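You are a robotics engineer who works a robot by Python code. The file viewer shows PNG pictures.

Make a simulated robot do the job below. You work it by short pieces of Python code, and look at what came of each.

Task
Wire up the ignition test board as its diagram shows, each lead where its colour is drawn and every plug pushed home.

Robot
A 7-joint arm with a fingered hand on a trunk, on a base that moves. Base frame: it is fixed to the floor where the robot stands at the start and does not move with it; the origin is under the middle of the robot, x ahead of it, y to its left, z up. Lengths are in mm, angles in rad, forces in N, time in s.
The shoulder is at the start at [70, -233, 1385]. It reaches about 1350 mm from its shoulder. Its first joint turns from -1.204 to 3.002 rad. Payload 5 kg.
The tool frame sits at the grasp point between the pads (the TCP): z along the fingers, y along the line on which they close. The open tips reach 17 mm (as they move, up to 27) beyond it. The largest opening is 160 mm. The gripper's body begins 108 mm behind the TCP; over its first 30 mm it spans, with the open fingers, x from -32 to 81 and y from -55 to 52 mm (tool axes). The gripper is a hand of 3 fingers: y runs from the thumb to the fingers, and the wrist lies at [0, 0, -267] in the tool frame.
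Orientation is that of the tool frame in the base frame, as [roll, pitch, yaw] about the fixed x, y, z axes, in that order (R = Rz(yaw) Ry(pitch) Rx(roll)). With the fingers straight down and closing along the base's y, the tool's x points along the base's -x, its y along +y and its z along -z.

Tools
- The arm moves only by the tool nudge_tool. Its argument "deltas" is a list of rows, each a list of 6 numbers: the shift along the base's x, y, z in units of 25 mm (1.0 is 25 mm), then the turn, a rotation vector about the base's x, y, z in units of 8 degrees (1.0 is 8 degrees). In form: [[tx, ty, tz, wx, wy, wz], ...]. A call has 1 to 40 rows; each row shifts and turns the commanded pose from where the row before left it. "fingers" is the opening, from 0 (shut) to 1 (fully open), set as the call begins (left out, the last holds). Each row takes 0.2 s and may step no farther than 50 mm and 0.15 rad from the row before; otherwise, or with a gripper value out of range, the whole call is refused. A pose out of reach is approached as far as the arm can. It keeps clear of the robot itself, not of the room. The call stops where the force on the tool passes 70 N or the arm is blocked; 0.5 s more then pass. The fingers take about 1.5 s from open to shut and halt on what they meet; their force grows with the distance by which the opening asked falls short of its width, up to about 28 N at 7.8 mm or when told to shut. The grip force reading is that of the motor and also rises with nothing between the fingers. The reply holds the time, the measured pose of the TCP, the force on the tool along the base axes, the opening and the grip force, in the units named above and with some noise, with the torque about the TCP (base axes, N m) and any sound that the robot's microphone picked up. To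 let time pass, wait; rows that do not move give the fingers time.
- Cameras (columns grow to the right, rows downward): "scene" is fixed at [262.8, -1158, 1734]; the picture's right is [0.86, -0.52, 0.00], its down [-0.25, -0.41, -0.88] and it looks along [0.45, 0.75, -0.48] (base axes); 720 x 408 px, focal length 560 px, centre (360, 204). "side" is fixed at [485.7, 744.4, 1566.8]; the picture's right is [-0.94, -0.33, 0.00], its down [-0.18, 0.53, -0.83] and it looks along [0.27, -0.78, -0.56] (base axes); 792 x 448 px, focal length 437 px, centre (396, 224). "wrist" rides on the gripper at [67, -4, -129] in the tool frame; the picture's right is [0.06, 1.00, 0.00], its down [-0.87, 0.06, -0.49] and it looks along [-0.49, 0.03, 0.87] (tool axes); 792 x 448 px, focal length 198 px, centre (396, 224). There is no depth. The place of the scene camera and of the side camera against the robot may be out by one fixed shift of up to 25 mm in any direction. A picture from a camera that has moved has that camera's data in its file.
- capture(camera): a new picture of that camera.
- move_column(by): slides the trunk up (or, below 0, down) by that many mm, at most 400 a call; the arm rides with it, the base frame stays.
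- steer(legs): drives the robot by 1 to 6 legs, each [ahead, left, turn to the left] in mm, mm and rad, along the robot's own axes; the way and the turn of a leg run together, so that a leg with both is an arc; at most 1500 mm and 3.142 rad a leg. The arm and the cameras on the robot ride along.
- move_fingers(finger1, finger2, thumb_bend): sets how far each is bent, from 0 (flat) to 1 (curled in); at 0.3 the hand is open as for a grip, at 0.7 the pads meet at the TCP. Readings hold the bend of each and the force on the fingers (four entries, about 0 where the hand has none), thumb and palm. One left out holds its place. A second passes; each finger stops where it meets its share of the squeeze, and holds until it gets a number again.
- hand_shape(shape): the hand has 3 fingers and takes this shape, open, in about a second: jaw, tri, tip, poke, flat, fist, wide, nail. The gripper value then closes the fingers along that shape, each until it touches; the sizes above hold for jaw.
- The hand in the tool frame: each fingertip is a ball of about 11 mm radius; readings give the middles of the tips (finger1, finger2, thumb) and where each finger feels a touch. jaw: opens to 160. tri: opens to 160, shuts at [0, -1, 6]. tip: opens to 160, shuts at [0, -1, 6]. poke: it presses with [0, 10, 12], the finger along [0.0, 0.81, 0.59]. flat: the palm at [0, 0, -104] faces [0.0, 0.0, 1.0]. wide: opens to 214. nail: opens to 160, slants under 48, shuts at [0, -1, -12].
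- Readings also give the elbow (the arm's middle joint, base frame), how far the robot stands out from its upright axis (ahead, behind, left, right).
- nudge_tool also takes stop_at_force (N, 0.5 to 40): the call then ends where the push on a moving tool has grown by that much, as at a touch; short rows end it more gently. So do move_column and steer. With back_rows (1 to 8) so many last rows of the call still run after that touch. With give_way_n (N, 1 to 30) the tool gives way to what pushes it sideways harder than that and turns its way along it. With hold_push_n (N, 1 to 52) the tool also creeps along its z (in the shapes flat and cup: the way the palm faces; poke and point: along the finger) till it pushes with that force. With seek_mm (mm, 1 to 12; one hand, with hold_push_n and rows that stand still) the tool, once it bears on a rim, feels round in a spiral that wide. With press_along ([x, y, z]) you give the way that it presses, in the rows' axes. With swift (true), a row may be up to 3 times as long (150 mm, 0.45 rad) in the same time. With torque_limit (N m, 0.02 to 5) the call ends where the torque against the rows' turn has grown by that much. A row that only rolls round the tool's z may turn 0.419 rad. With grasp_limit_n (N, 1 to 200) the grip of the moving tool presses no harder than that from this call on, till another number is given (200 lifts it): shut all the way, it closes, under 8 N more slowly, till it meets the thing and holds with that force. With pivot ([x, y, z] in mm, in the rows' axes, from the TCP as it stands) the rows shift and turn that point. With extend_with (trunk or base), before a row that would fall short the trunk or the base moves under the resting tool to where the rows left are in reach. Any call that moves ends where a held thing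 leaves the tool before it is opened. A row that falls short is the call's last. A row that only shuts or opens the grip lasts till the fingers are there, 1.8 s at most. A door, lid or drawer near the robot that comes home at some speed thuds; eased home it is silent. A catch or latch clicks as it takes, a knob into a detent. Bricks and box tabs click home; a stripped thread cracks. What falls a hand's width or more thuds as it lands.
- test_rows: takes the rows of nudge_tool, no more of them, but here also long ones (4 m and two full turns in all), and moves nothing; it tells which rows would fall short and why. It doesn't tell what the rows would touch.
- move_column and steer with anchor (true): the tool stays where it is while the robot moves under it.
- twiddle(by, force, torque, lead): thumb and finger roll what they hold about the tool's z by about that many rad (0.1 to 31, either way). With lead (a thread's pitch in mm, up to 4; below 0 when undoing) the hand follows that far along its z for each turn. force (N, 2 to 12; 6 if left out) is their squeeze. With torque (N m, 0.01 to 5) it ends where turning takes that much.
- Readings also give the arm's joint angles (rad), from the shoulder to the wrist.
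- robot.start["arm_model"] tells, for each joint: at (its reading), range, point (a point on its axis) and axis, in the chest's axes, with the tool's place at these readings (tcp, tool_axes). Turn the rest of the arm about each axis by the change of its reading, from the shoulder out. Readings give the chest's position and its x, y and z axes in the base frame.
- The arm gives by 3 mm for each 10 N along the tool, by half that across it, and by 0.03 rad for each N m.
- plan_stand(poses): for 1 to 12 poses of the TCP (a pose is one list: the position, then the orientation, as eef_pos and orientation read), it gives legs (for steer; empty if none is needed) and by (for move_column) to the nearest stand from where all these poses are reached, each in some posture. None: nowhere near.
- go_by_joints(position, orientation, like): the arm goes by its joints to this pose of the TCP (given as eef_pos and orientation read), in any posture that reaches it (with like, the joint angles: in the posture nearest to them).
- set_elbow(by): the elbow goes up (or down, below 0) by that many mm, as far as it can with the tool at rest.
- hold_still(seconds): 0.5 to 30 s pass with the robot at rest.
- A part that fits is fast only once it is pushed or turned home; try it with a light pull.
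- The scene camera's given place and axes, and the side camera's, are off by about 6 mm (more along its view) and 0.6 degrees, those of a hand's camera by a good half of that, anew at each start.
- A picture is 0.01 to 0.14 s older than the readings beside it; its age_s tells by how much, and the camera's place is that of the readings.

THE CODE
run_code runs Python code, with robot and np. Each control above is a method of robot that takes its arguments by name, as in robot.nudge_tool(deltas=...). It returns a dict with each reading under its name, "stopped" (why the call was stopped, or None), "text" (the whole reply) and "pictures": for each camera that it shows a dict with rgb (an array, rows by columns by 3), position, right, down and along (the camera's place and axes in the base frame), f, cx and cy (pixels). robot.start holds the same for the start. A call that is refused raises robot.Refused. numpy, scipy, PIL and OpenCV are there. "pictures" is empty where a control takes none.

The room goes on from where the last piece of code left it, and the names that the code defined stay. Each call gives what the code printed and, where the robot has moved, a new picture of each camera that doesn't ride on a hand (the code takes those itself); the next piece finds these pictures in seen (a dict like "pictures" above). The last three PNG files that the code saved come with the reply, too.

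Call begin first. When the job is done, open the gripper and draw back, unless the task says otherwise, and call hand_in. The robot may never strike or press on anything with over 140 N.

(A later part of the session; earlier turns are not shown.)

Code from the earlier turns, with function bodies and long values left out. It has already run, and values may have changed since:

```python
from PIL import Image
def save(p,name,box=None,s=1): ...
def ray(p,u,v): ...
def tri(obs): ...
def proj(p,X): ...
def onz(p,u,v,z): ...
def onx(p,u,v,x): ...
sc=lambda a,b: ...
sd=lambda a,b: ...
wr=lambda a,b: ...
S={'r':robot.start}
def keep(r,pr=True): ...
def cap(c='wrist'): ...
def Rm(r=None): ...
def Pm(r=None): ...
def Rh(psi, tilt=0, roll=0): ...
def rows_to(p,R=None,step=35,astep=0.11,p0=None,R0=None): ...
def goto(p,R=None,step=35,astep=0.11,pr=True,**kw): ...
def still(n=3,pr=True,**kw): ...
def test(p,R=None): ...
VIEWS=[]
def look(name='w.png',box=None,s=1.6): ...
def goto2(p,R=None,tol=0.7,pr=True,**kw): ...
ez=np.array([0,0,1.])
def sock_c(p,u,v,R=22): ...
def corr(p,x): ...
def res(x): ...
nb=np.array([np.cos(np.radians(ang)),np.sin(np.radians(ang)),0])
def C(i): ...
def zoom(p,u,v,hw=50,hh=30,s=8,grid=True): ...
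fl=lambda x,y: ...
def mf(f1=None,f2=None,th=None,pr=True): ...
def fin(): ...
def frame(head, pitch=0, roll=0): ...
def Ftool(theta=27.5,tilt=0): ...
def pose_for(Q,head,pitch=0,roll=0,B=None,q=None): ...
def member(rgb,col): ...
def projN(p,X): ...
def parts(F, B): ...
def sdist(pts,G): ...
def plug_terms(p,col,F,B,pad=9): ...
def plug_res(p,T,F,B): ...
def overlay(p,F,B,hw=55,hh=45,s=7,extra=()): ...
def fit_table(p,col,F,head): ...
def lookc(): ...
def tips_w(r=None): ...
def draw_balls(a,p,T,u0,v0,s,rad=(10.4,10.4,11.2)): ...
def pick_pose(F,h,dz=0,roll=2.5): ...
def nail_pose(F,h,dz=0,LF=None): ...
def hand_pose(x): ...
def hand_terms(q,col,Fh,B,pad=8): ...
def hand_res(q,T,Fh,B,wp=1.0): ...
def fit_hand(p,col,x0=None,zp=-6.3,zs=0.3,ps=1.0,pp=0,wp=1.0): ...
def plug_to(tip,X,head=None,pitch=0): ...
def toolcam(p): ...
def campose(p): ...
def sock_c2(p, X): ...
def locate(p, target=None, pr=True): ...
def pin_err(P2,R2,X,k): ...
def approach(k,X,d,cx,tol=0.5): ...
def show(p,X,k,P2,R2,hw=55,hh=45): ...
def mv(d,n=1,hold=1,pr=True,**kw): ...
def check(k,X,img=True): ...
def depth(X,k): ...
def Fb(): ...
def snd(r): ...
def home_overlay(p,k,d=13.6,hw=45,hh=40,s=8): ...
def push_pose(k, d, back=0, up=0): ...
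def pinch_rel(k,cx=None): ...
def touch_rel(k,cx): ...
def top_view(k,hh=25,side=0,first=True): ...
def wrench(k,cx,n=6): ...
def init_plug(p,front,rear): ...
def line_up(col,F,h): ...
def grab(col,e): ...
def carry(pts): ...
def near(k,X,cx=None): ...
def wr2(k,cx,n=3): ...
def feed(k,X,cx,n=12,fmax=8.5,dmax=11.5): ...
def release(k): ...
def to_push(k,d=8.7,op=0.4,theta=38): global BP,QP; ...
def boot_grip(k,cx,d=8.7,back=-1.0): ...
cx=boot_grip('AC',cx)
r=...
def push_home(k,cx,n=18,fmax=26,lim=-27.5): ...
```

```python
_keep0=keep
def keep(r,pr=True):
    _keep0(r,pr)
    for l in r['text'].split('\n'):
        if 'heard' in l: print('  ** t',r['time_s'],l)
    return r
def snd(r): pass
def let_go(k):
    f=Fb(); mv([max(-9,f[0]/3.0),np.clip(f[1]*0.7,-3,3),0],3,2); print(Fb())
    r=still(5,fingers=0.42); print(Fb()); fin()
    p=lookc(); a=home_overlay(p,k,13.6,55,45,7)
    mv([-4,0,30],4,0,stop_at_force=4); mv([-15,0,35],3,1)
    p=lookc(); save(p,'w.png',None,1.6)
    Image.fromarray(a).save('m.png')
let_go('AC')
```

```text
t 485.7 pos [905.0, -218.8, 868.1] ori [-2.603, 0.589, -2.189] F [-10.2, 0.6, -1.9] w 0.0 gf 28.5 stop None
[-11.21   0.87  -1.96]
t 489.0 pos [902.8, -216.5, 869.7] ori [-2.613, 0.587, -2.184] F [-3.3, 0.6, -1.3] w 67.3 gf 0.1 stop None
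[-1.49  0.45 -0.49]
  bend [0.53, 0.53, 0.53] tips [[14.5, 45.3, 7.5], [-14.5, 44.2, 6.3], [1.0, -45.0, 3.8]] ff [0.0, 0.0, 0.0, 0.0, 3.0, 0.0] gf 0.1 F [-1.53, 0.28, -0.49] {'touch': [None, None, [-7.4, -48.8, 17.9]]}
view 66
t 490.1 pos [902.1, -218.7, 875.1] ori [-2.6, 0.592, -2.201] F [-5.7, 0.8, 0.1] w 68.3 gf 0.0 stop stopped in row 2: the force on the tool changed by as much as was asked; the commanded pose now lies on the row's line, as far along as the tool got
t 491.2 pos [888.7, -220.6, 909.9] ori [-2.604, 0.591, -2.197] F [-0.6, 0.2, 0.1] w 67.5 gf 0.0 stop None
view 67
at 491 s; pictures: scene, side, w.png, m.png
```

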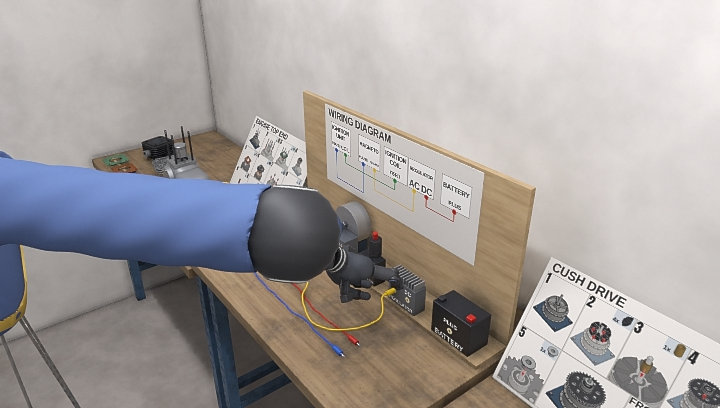

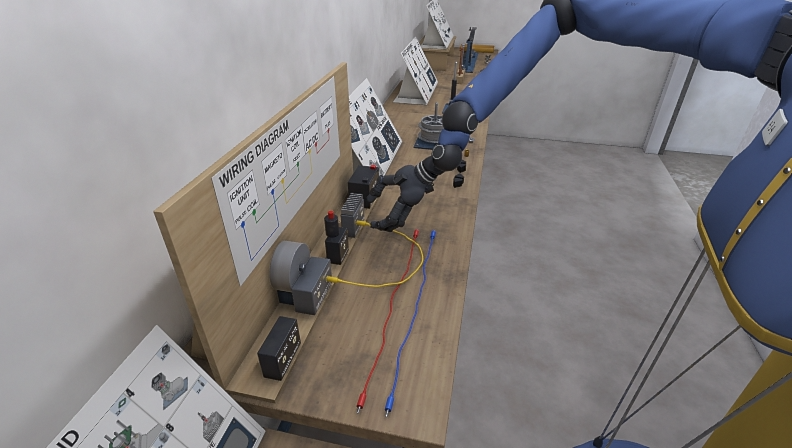

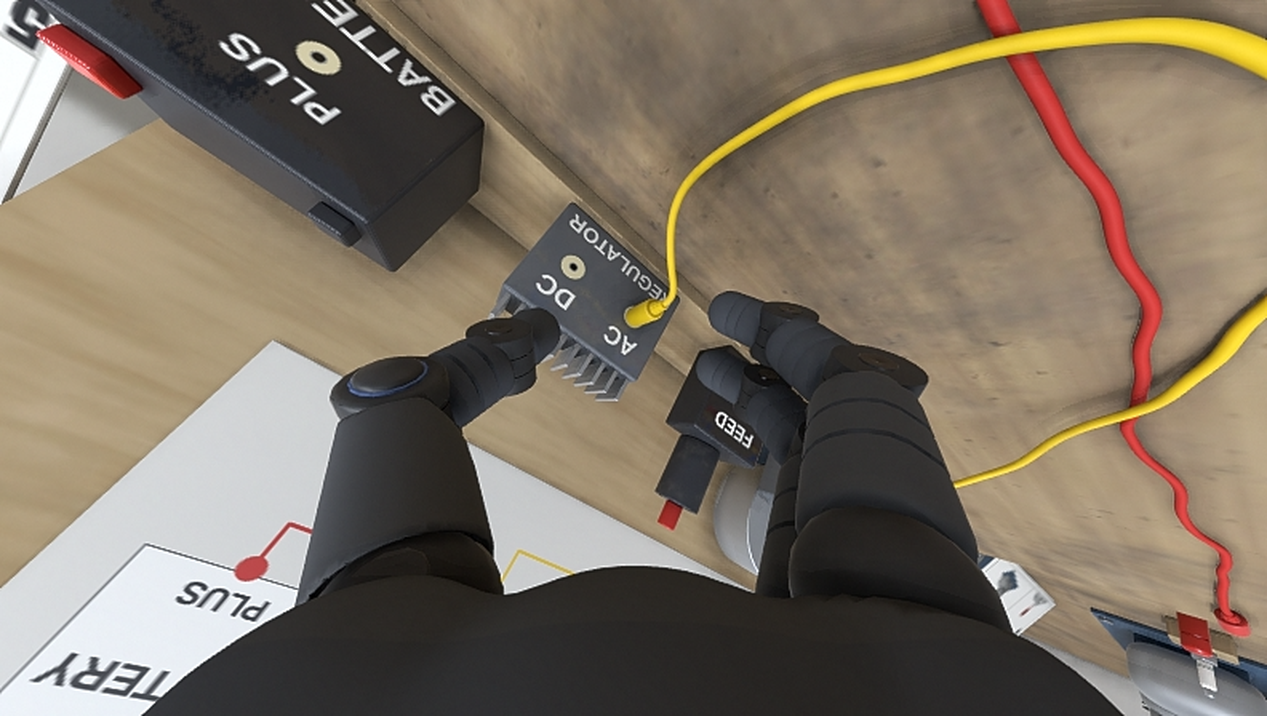

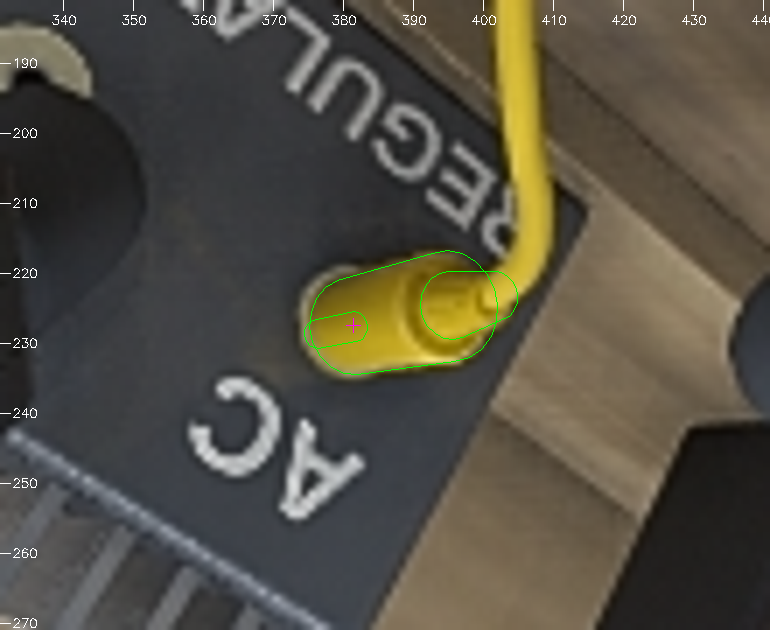

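```python
goto([820,-230,960],Rh(20,20),pr=False)
goto([720,-270,930],Rh(-40),pr=False,fingers=1.0)
goto2([675,-278,900],Rh(-83,0,-5)); still(2,False); fin()
p=lookc(); save(p,'w.png',None,1.6)
Fr,hr=fit_table(p,'r',[784,-281],-83.5); Fbl,hb=fit_table(p,'b',[734,-292],-83.5)
Image.fromarray(np.hstack([overlay(p,Fr,frame(hr)),overlay(p,Fbl,frame(hb))])).save('m.png')
```

```text
t 497.7 pos [675.1, -278.5, 899.6] ori [-3.055, -0.001, 1.698] F [0.0, -0.2, -0.1] w 159.5 gf 0.1 stop None
  bend [0.3, 0.29, 0.3] tips [[14.8, 91.1, 7.7], [-15.2, 91.5, 6.6], [-0.1, -92.1, 4.9]] ff [0.1, 0.1, 0.0, 0.1, 0.0, 0.1] gf 0.2 F [0.27, 0.1, -0.1] {}
view 68
fit r [ 784.88 -279.11  -81.72] cost 15.5
fit b [ 735.77 -291.08  -82.79] cost 1.8
at 498 s; pictures: scene, side, w.png, m.png
```

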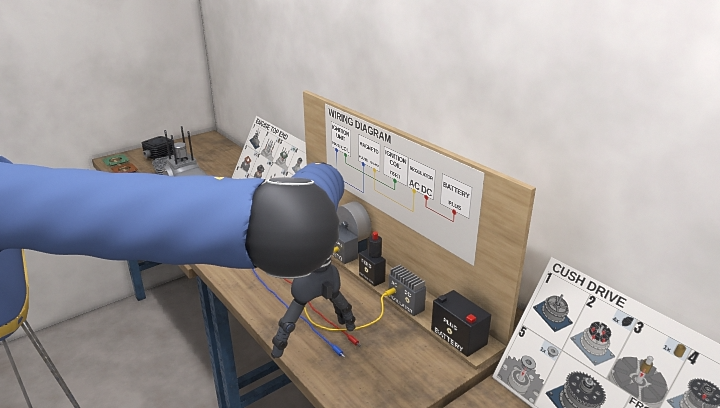

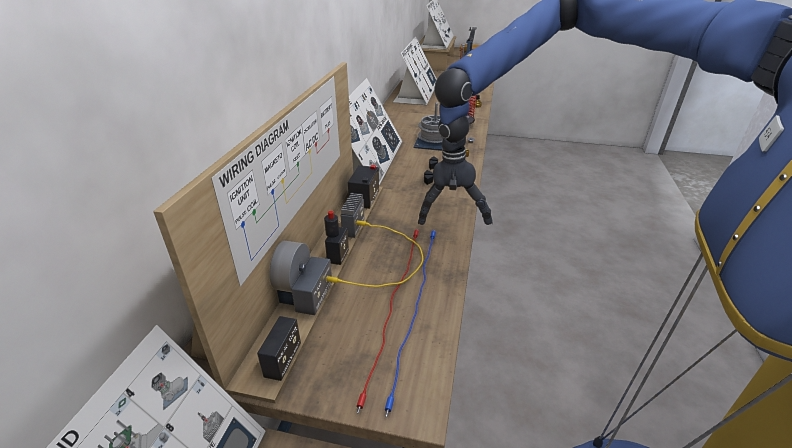

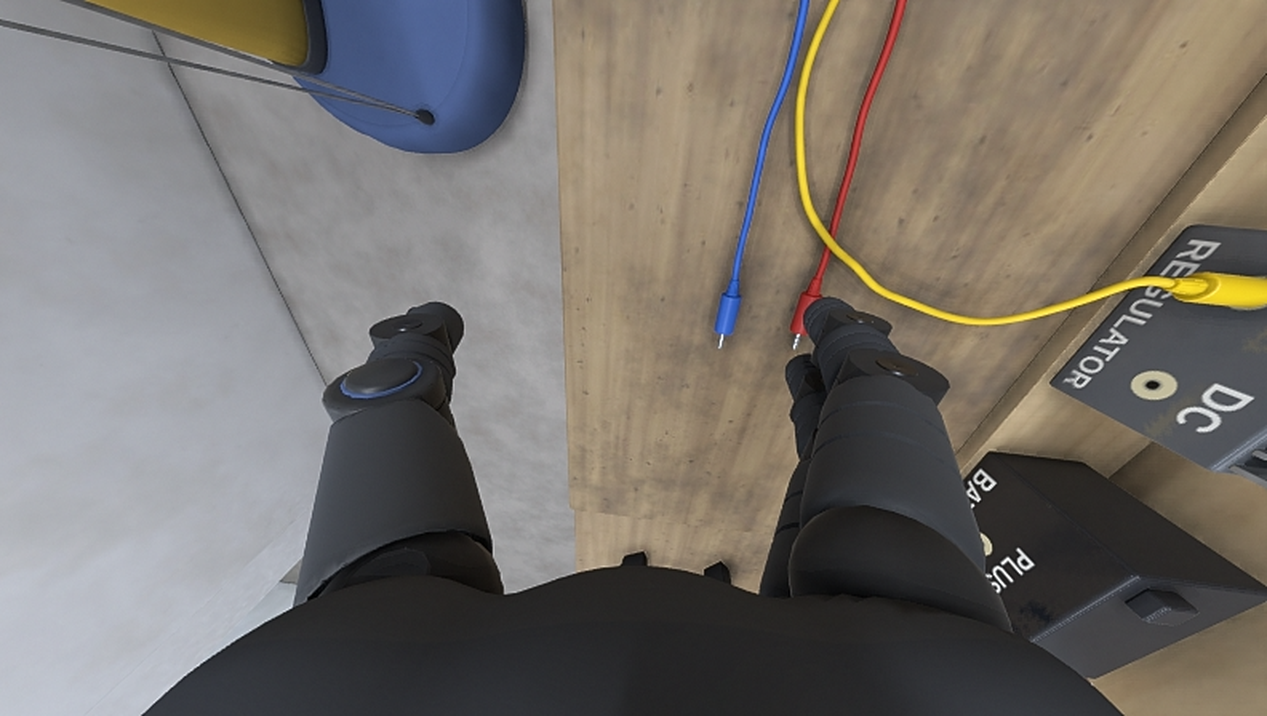

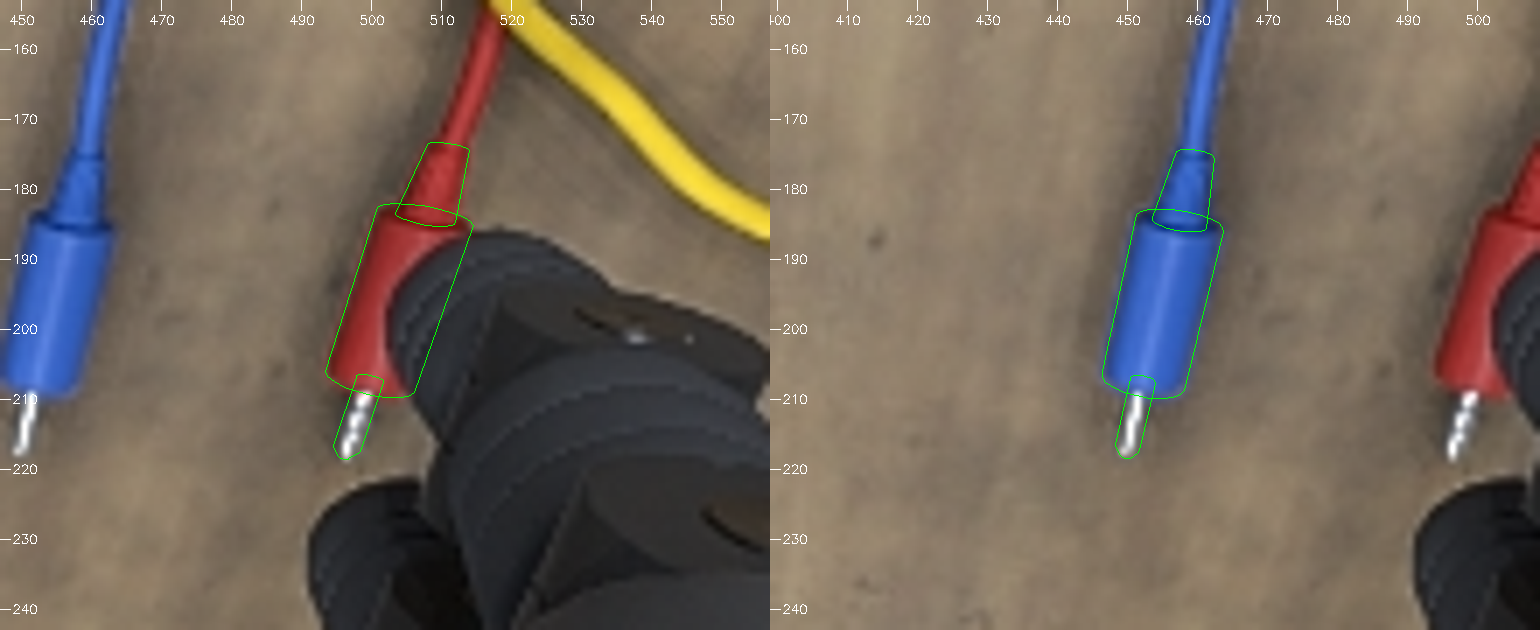

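```python
Rk=Rh(-83,0,-5); qk=np.array([0,91,6.8])
def rake_down(mid):
    mid=np.array([mid[0],mid[1],819+10.5])
    goto2(mid+ez*35-Rk@qk,Rk,tol=1.5,pr=False); goto2(mid+ez*14-Rk@qk,Rk,tol=1.0,pr=False)
    r=keep(robot.nudge_tool(deltas=[[0,0,-0.06,0,0,0]]*12,stop_at_force=2)); print(tips_w()[:2].ravel())
    mv([0,0,1.5],1,1,pr=False)
cb=Fbl-frame(hb)[:,0]*17
rake_down(cb+nb*25)
r=mv([-35,0,0],7,0,stop_at_force=6); mv([5,0,0],1,0,pr=False); mv([0,0,40],2,0,pr=False)
rake_down([817,-290])
r=mv([0,72,0],10,0,stop_at_force=4); print(tips_w()[:2].ravel()); mv([0,-25,0],2,0,pr=False); mv([0,-10,60],3,0,pr=False)
goto2([740,-270,905],Rh(-83)); still(2,False)
p=lookc(); save(p,'w.png',None,1.6)
```

```text
t 504.4 pos [671.0, -282.5, 843.6] ori [-3.059, 0.0, 1.69] F [0.6, -0.8, 0.5] w 158.1 gf 0.0 stop stopped in row 12: the force on the tool changed by as much as was asked; the commanded pose now lies on the row's line, as far along as the tool got
[ 758.95 -257.16  830.6   762.21 -286.99  830.53]
t 507.0 pos [634.1, -285.5, 844.4] ori [-3.057, 0.0, 1.69] F [-0.2, 0.7, -1.3] w 159.0 gf 0.0 stop None
t 517.4 pos [729.1, -302.0, 844.2] ori [-3.061, 0.004, 1.69] F [0.4, -0.1, 0.4] w 158.9 gf 0.0 stop stopped in row 12: the force on the tool changed by as much as was asked; the commanded pose now lies on the row's line, as far along as the tool got
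[ 815.57 -276.59  831.64  820.94 -305.76  831.21]
t 520.9 pos [720.9, -248.9, 842.7] ori [-3.061, 0.003, 1.692] F [0.3, -0.3, 1.2] w 158.6 gf 0.1 stop stopped in row 9: the force on the tool changed by as much as was asked; the commanded pose now lies on the row's line, as far along as the tool got
[ 808.71 -223.24  828.74  811.32 -253.44  829.32]
t 525.3 pos [740.6, -269.2, 905.8] ori [3.142, -0.001, 1.692] F [-0.2, -0.3, 0.1] w 159.1 gf 0.1 stop None
view 69
at 526 s; pictures: scene, side, w.png
```

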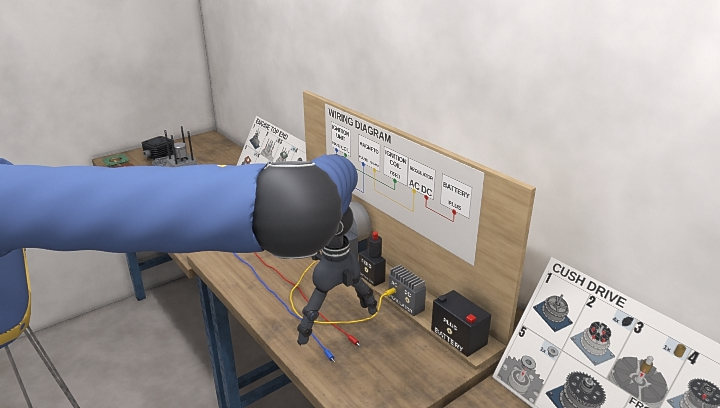

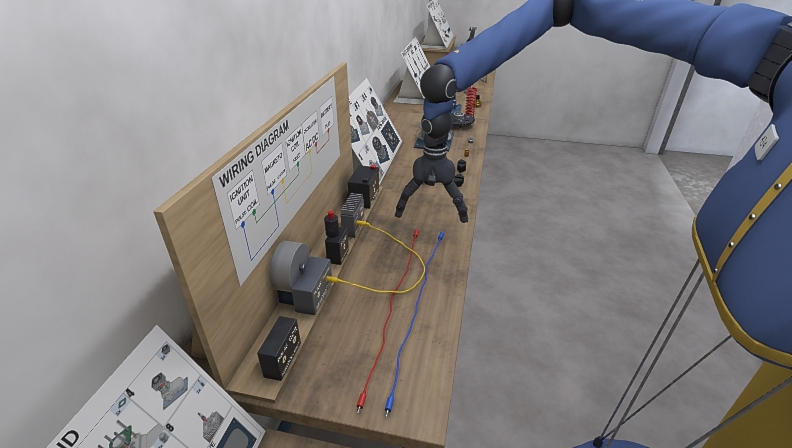

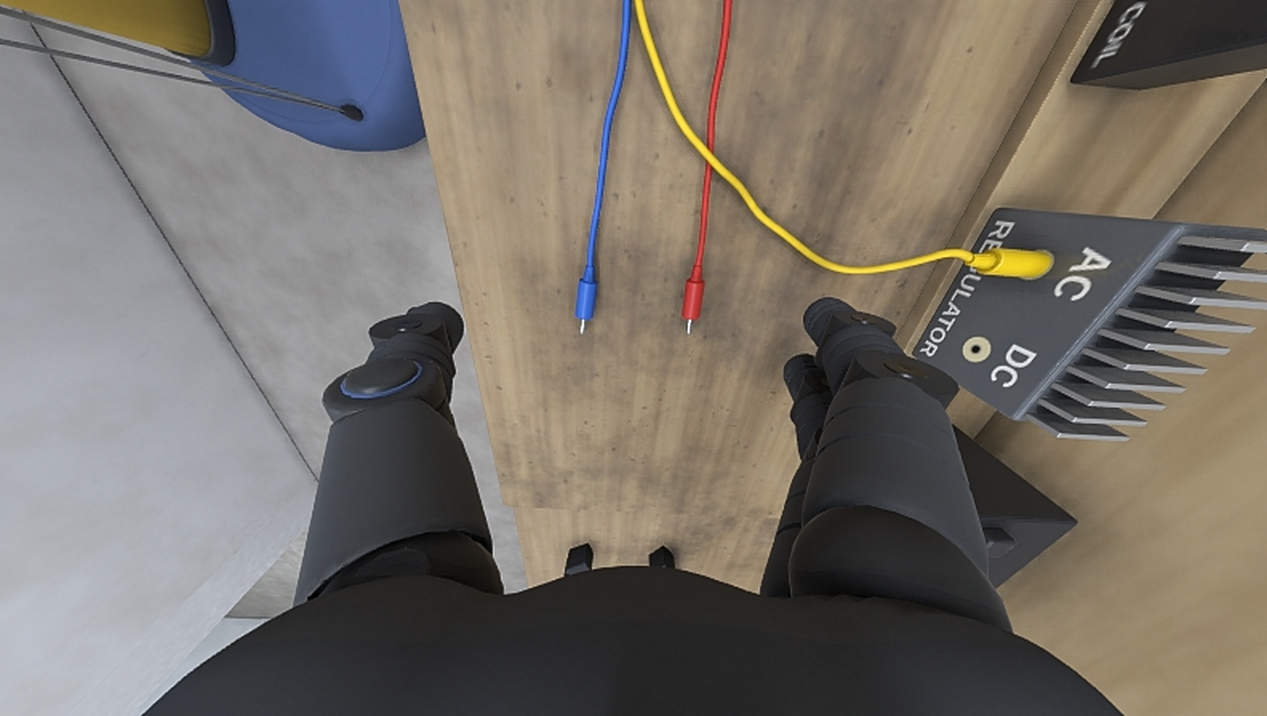

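```python
F,h=fit_table(p,'r',Fr,hr)
keep(robot.hand_shape(shape='nail')); still(4,fingers=0.17)
F,h,e=line_up('r',F,h); save(VIEWS[-1],'w.png',None,1.6)
```

```text
fit r [ 784.59 -279.41  -81.92] cost 2.0
t 526.7 pos [740.7, -269.2, 905.8] ori [3.142, -0.001, 1.692] F [-0.2, -1.0, 0.2] w 159.1 gf 0.1 stop None
t 529.9 pos [740.7, -269.2, 905.8] ori [3.142, -0.001, 1.692] F [-0.3, 0.0, 0.2] w 25.9 gf 0.1 stop None
t 532.4 pos [781.9, -256.0, 848.7] ori [-3.14, 0.0, 1.704] F [0.3, -0.4, 0.6] w 26.2 gf 0.0 stop None
view 70
fit r [ 785.22 -279.27  -81.74] cost 2.3
t 535.5 pos [785.4, -256.3, 827.1] ori [-3.137, -0.003, 1.714] F [1.1, -0.2, -0.6] w 26.2 gf 0.0 stop None
view 71
fit r [ 784.95 -279.91  -82.17] cost 3.0
err tool [ 0.41 -1.69  0.16]
  bend [0.69, 0.68, 0.54] tips [[15.1, 24.6, -12.2], [-14.9, 23.1, -11.4], [-0.7, -26.1, -13.0]] ff [0.0, 0.1, 0.0, 0.1, 0.0, 0.1] gf 0.0 F [-0.14, 0.15, -0.08] {}
at 536 s; pictures: scene, side, m.png, w.png
```

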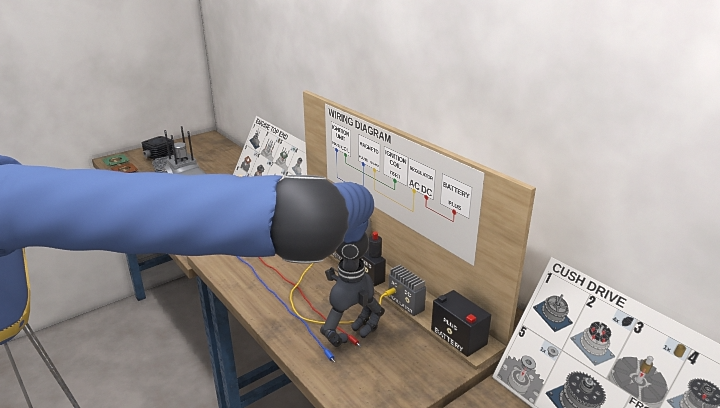

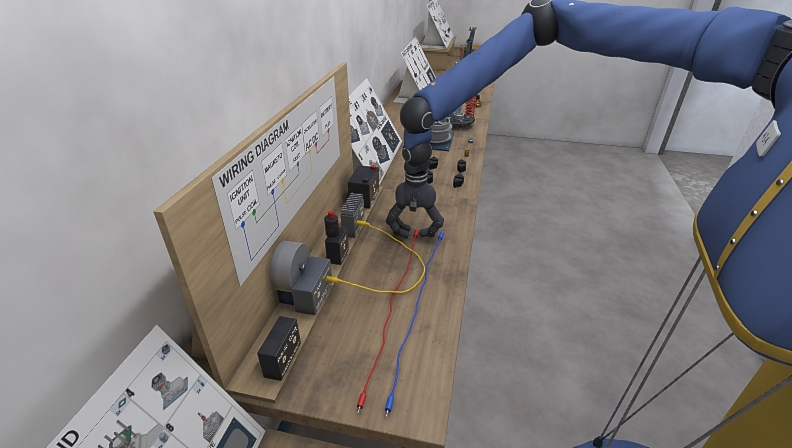

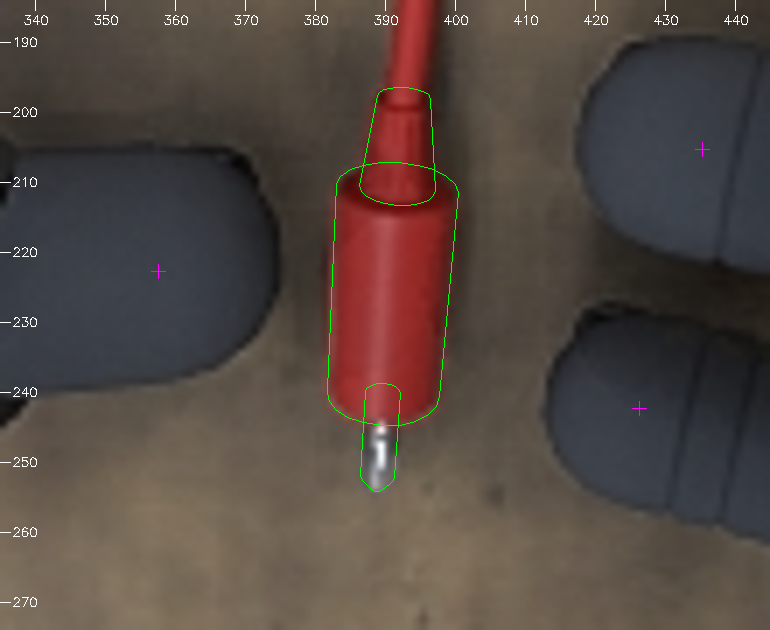

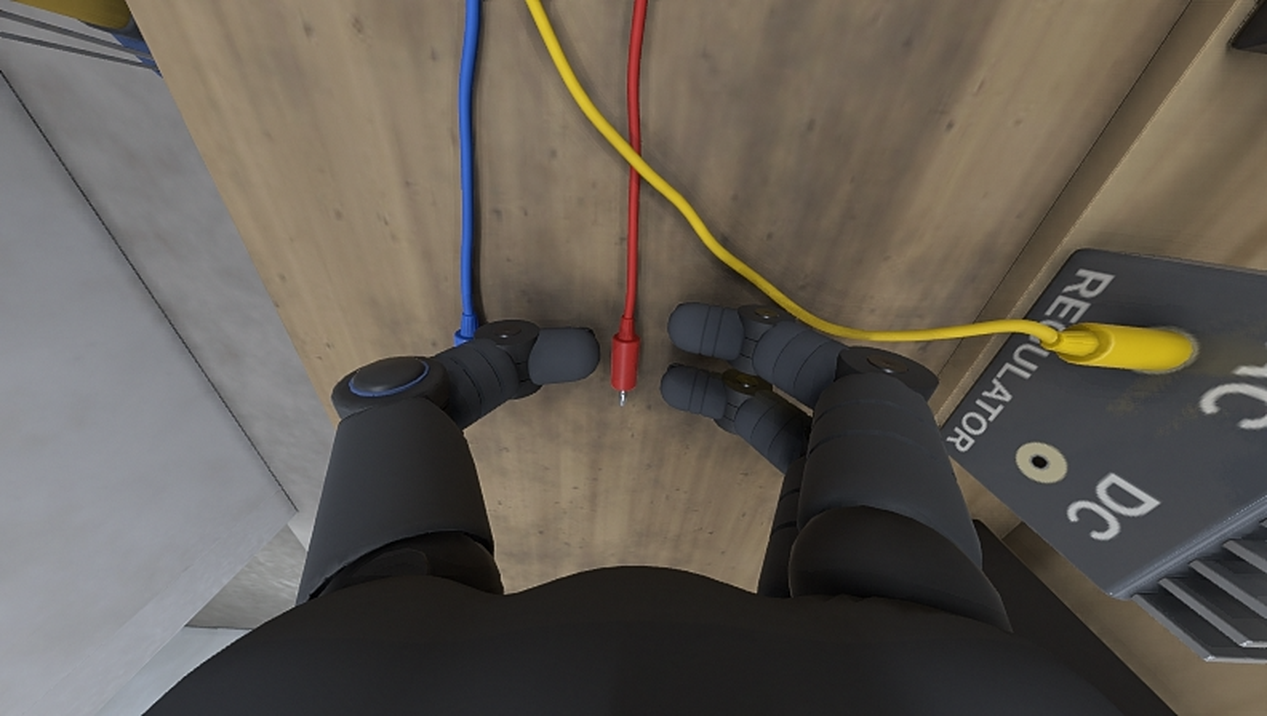

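```python
X=grab('r',e)
```

```text
t 539.1 pos [783.3, -258.0, 819.7] ori [-3.137, -0.003, 1.716] F [0.5, -0.7, 0.4] w 26.5 gf 0.1 stop stopped in row 10: the force on the tool changed by as much as was asked; the commanded pose now lies on the row's line, as far along as the tool got
  bend [0.69, 0.69, 0.54] tips [[15.1, 24.6, -12.2], [-14.9, 24.0, -12.2], [-0.7, -26.1, -13.0]] ff [0.0, 0.0, 0.1, 0.0, 0.0, 0.0] gf 0.1 F [0.5, -0.7, 0.4] {}
t 540.0 pos [783.2, -257.7, 819.2] ori [-3.137, -0.003, 1.716] F [-0.7, -0.8, 4.3] w 26.6 gf 0.0 stop None
  bend [0.69, 0.69, 0.54] tips [[15.1, 24.6, -12.2], [-14.9, 24.0, -12.2], [-0.7, -26.1, -13.0]] ff [0.5, 1.1, 0.0, 0.1, 2.4, 0.1] gf 0.0 F [-0.36, -0.51, 3.09] {'touch': [[11.6, 19.7, -1.3], [-17.0, 19.2, -1.6], [-0.8, -23.5, -1.2]]}
view 72
t 541.7 pos [783.0, -257.9, 819.3] ori [-3.139, -0.003, 1.716] F [1.0, 0.4, 3.2] w 4.9 gf 5.9 stop None
  bend [0.74, 0.74, 0.59] tips [[15.2, 9.5, -11.8], [-14.9, 11.5, -12.6], [-0.4, -16.7, -12.5]] ff [2.0, 5.4, 0.1, 0.0, 5.9, 0.0] gf 5.9 F [0.43, -0.22, 2.95] {'touch': [[13.2, 4.1, -6.5], [-14.7, 8.4, -5.8], [-0.6, -7.3, -10.7]]}
t 542.8 pos [783.1, -257.6, 832.8] ori [-3.137, -0.003, 1.716] F [-0.5, 1.3, -0.1] w 4.1 gf 5.6 stop None
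  bend [0.74, 0.73, 0.59] tips [[15.2, 9.5, -11.8], [-15.5, 12.9, -10.3], [-0.4, -16.7, -12.5]] ff [1.7, 2.9, 0.1, 0.1, 5.2, 0.0] gf 5.6 F [-0.09, 0.35, -0.12] {'touch': [[14.1, 2.3, -9.1], [-15.5, 3.7, -8.8], [-1.2, -7.0, -10.4]]}
t 543.9 pos [782.9, -257.7, 832.9] ori [-3.137, -0.003, 1.716] F [-0.1, 0.1, -0.5] w 4.0 gf 12.1 stop None
  bend [0.74, 0.74, 0.59] tips [[15.2, 9.5, -11.8], [-15.3, 12.1, -12.3], [0.0, -16.1, -13.1]] ff [3.2, 5.3, 0.0, 0.1, 10.0, 0.1] gf 12.1 F [0.11, 0.58, -0.3] {'touch': [[13.7, 1.9, -9.8], [-14.9, 4.2, -9.3], [-0.8, -6.9, -9.6]]}
view 73
in hand [-22.89  -2.56  -6.27  -4.43  -0.01] tip [-36.45  -3.61  -6.27] cost 8.7
at 544 s; pictures: scene, side, m.png
```

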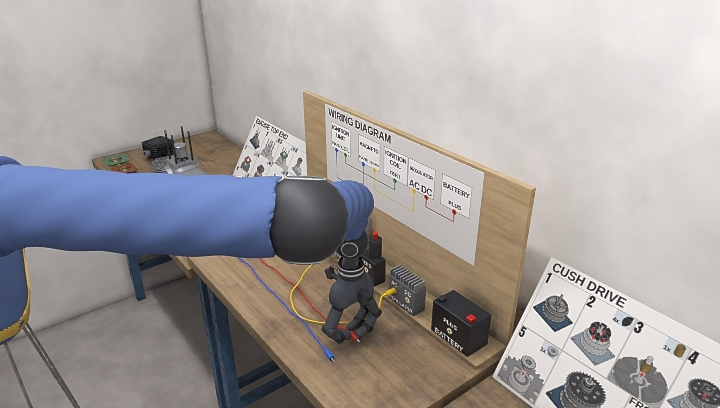

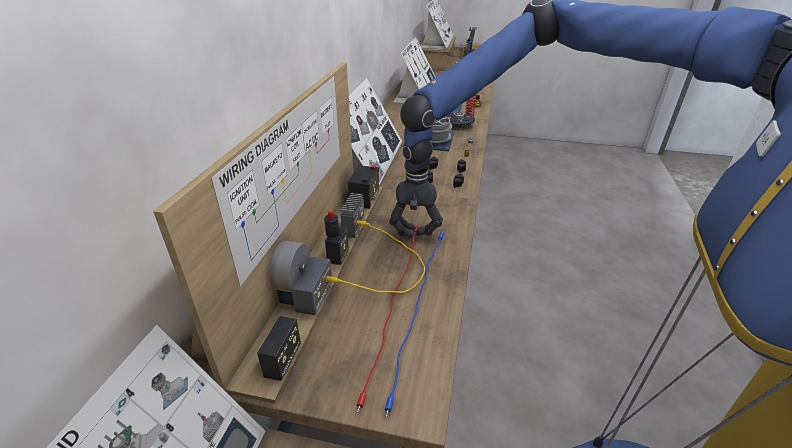

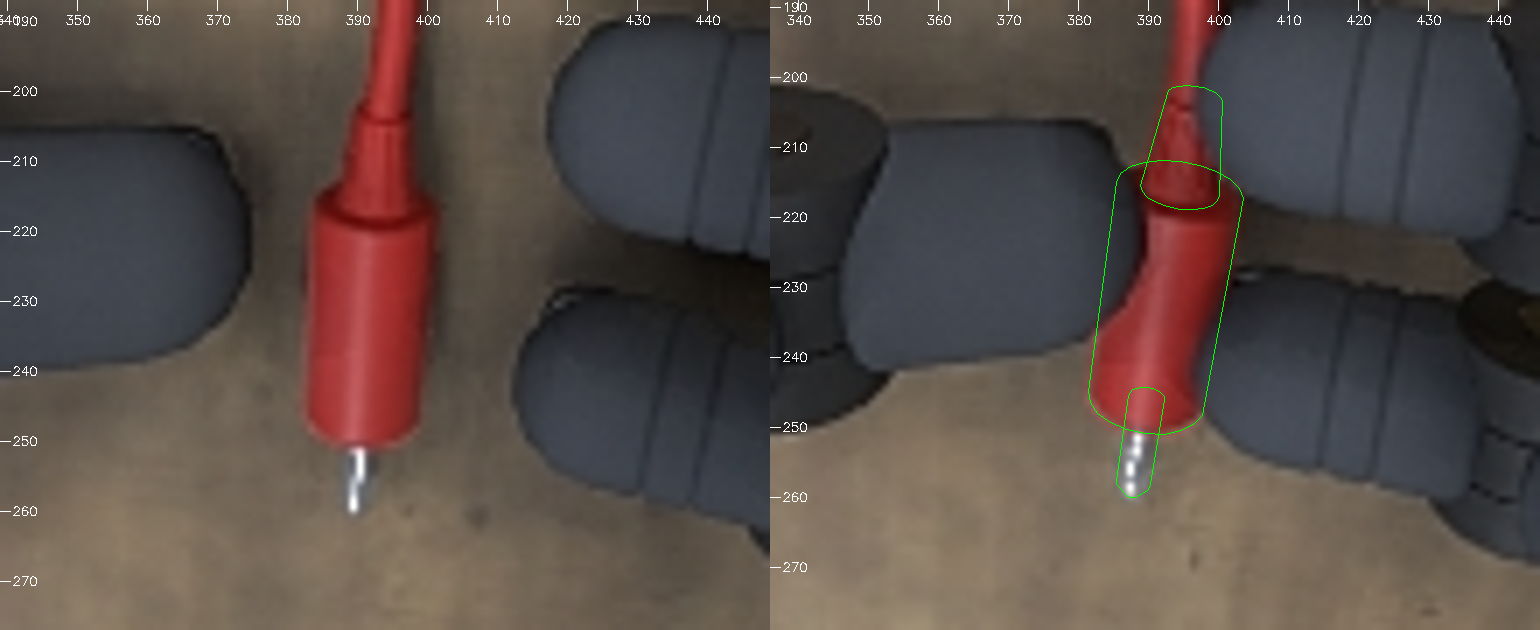

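```python
carry([([790,-370,836],Rh(-80)),([820,-410,855],Rh(-40)),([865,-408,866],Rh(10))])
p=lookc(); X2,q=fit_hand(p,'r',X); fin()
Image.fromarray(overlay(q,*hand_pose(X))).save('m.png'); save(p,'w.png',None,1.6)
```

```text
t 546.0 pos [790.0, -369.7, 835.5] ori [3.138, -0.004, 1.742] F [0.4, 0.2, 0.2] w 4.0 gf 12.2 stop None
t 548.6 pos [818.5, -410.4, 855.7] ori [-3.136, 0.005, 2.45] F [0.9, 0.7, -0.2] w 4.0 gf 12.5 stop None
t 551.7 pos [866.3, -407.1, 867.5] ori [3.136, -0.006, -2.975] F [-0.5, -0.1, -0.4] w 4.0 gf 12.6 stop None
view 74
in hand [-22.84  -2.27  -5.95  -3.58  -0.96] tip [-36.41  -3.12  -5.72] cost 20.4
  bend [0.74, 0.74, 0.59] tips [[15.2, 9.5, -11.8], [-15.3, 12.1, -12.3], [0.0, -16.1, -13.1]] ff [3.2, 5.1, 0.0, 0.0, 9.9, 0.0] gf 12.6 F [-0.5, -0.1, -0.4] {'touch': [[12.9, 1.6, -7.8], [-15.6, 4.0, -8.5], [-1.6, -6.1, -9.5]]}
at 552 s; pictures: scene, side, m.png, w.png
```

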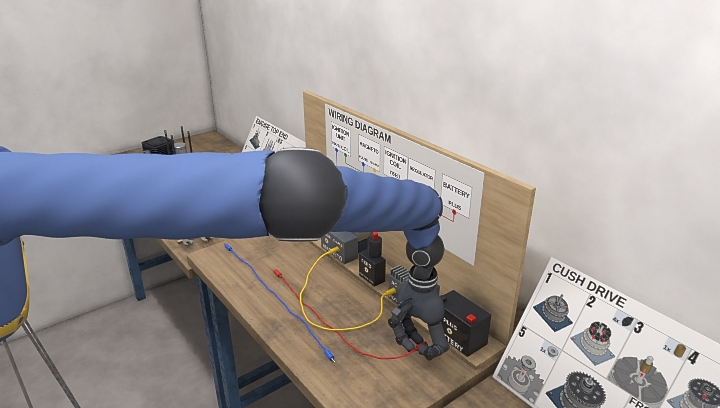

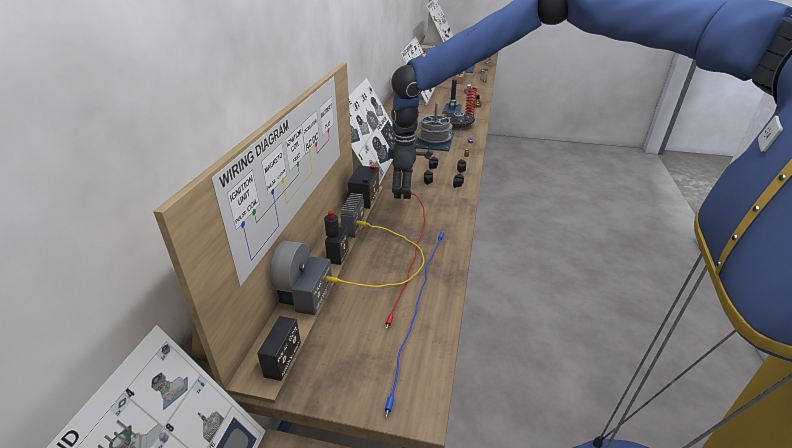

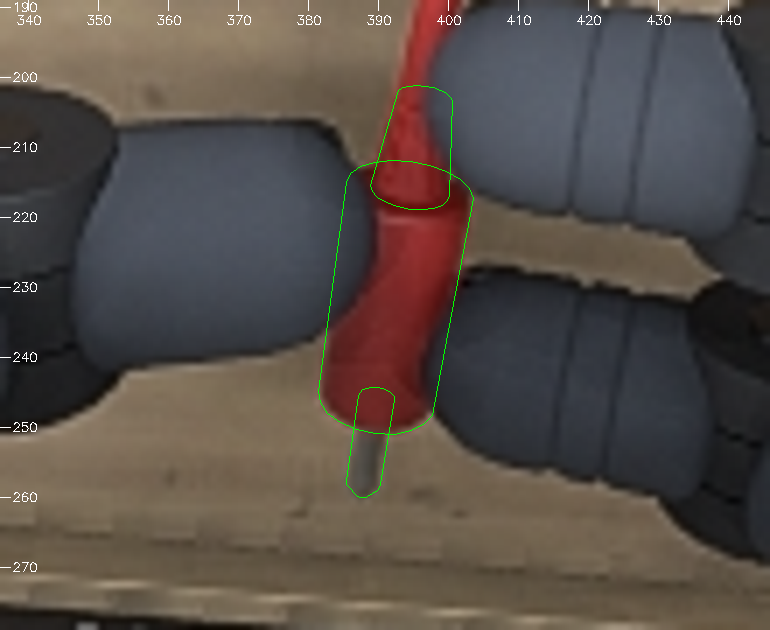

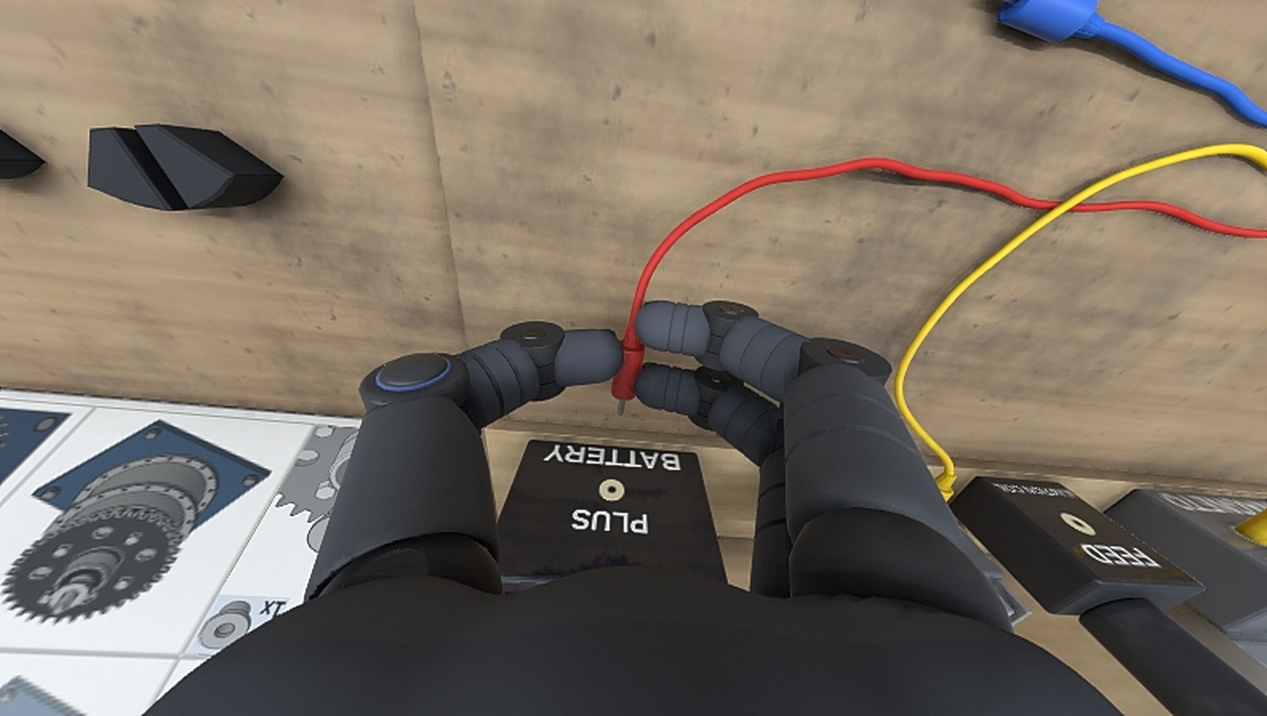

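```python
e,cx=near('plus',X)
```

```text
t 554.5 pos [898.4, -404.5, 863.0] ori [-3.133, 0.0, -2.944] F [-1.1, 0.0, -0.5] w 3.9 gf 12.6 stop None
view 75
  seen {'feed': [-0.0, -0.0], 'plus': [0.0, -0.0]} corr [-0.55  0.12 -0.79] [-0.04  0.01  0.02]
  pin vs plus (in,left,up) [-28.5   -0.67   0.6 ] yaw 0.3 pitch -0.1
t 557.3 pos [915.4, -399.7, 863.6] ori [3.14, 0.0, -2.95] F [-0.6, -0.7, -0.5] w 3.9 gf 11.7 stop None
view 76
  seen {'feed': [-0.0, 0.0], 'plus': [0.0, 0.0]} corr [ 1.4   0.01 -0.06] [-0.08 -0.01 -0.08]
  pin vs plus (in,left,up) [-10.5    0.36   0.84] yaw -0.0 pitch -0.1
t 559.1 pos [923.6, -400.9, 863.1] ori [3.14, 0.0, -2.95] F [0.1, 0.0, 0.8] w 3.9 gf 11.4 stop None
view 77
  seen {'feed': [-0.0, 0.0], 'plus': [-0.0, -0.0]} corr [-0.1  -1.12 -0.85] [-0.    0.01 -0.08]
  pin vs plus (in,left,up) [-3.9   0.47 -0.73] yaw -0.1 pitch -0.1
at 559 s; pictures: scene, side, m.png
```

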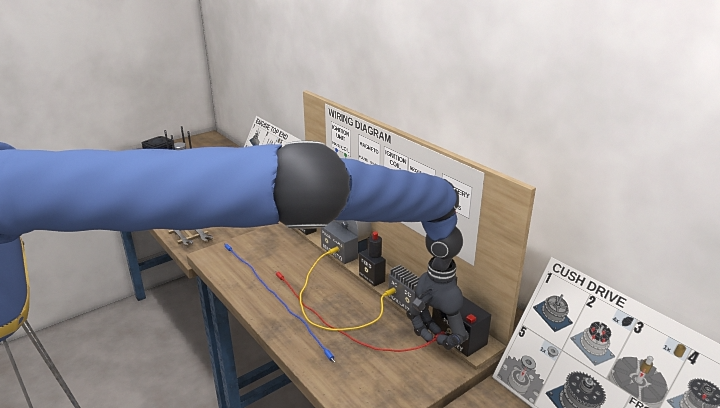

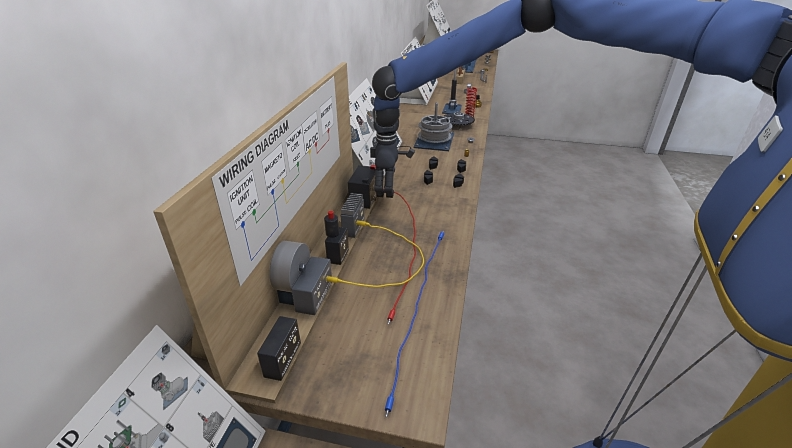

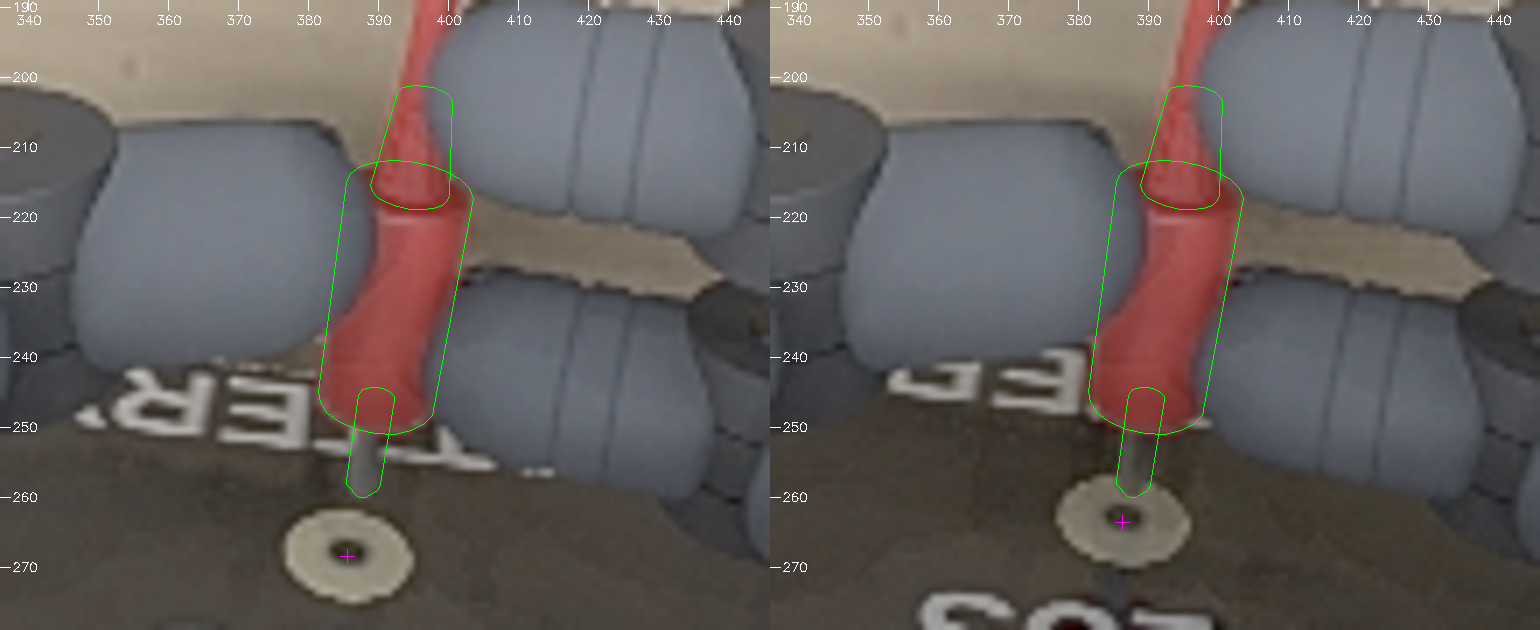

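```python
mv([3,-0.4,0.3],2,0,pr=False)
e=feed('plus',X,cx,fmax=7)
```

```text
d [-2.31 -2.9  -1.13] F [-0.12  0.2  -0.06] M [ 12.28   3.9  -21.19] [3.2, 5.1, 0.0, 0.0, 9.8, 0.0] [-14.9, 4.2, -9.1]
  d [ 0.02 -1.96 -0.23] F [-0.14  0.4   0.04] M [-12.84  14.36  -1.55] [3.0, 5.0, 0.0, 0.0, 9.9, 0.0] [-14.6, 4.5, -9.2]
  d [ 2.85 -0.98 -0.63] F [-0.29  0.7  -0.27] M [ 16.71   8.2  -20.3 ] [3.1, 5.5, 0.1, 0.1, 9.6, 0.0] [-14.8, 4.5, -8.8]
  d [ 2.81 -0.48 -0.73] F [-2.76  0.08 -0.32] M [-29.88 -21.65 -11.76] [3.2, 5.0, 0.0, 0.1, 9.8, 0.0] [-15.4, 4.2, -8.9]
  d [ 5.52 -1.39 -2.43] F [-3.9   0.39 -0.1 ] M [ -8.21 -11.44  -0.82] [3.1, 5.6, 0.1, 0.0, 9.8, 0.0] [-15.1, 3.8, -8.3]
  d [ 5.52 -0.49 -1.53] F [-2.96  0.23  0.03] M [-18.6   -7.26  -9.43] [3.2, 5.2, 0.0, 0.1, 10.0, 0.0] [-14.3, 4.2, -9.1]
  d [ 7.15 -1.18 -1.03] F [-4.06  0.13  0.17] M [ 4.04  4.12 -5.15] [3.2, 5.4, 0.0, 0.1, 9.9, 0.1] [-15.8, 4.0, -10.1]
  d [ 7.8  -1.66 -1.03] F [-6.39  0.17  0.65] M [ 18.9   19.58 -10.12] [3.3, 5.6, 0.0, 0.0, 10.1, 0.1] [-15.9, 4.5, -10.0]
  d [ 9.02 -1.59 -1.02] F [-8.39  0.01  0.81] M [ 6.77  2.13 -6.52] [3.5, 5.7, 0.1, 0.1, 10.1, 0.0] [-15.1, 4.0, -10.0]
view 78
  seen {'feed': [-0.0, 0.0]} corr [ 0.84 -0.29 -0.38] [-0.04  0.   -0.09]
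  pin vs plus (in,left,up) [ 9.8   0.11 -0.7 ] yaw 0.0 pitch 0.0
at 578 s; pictures: scene, side, m.png
```

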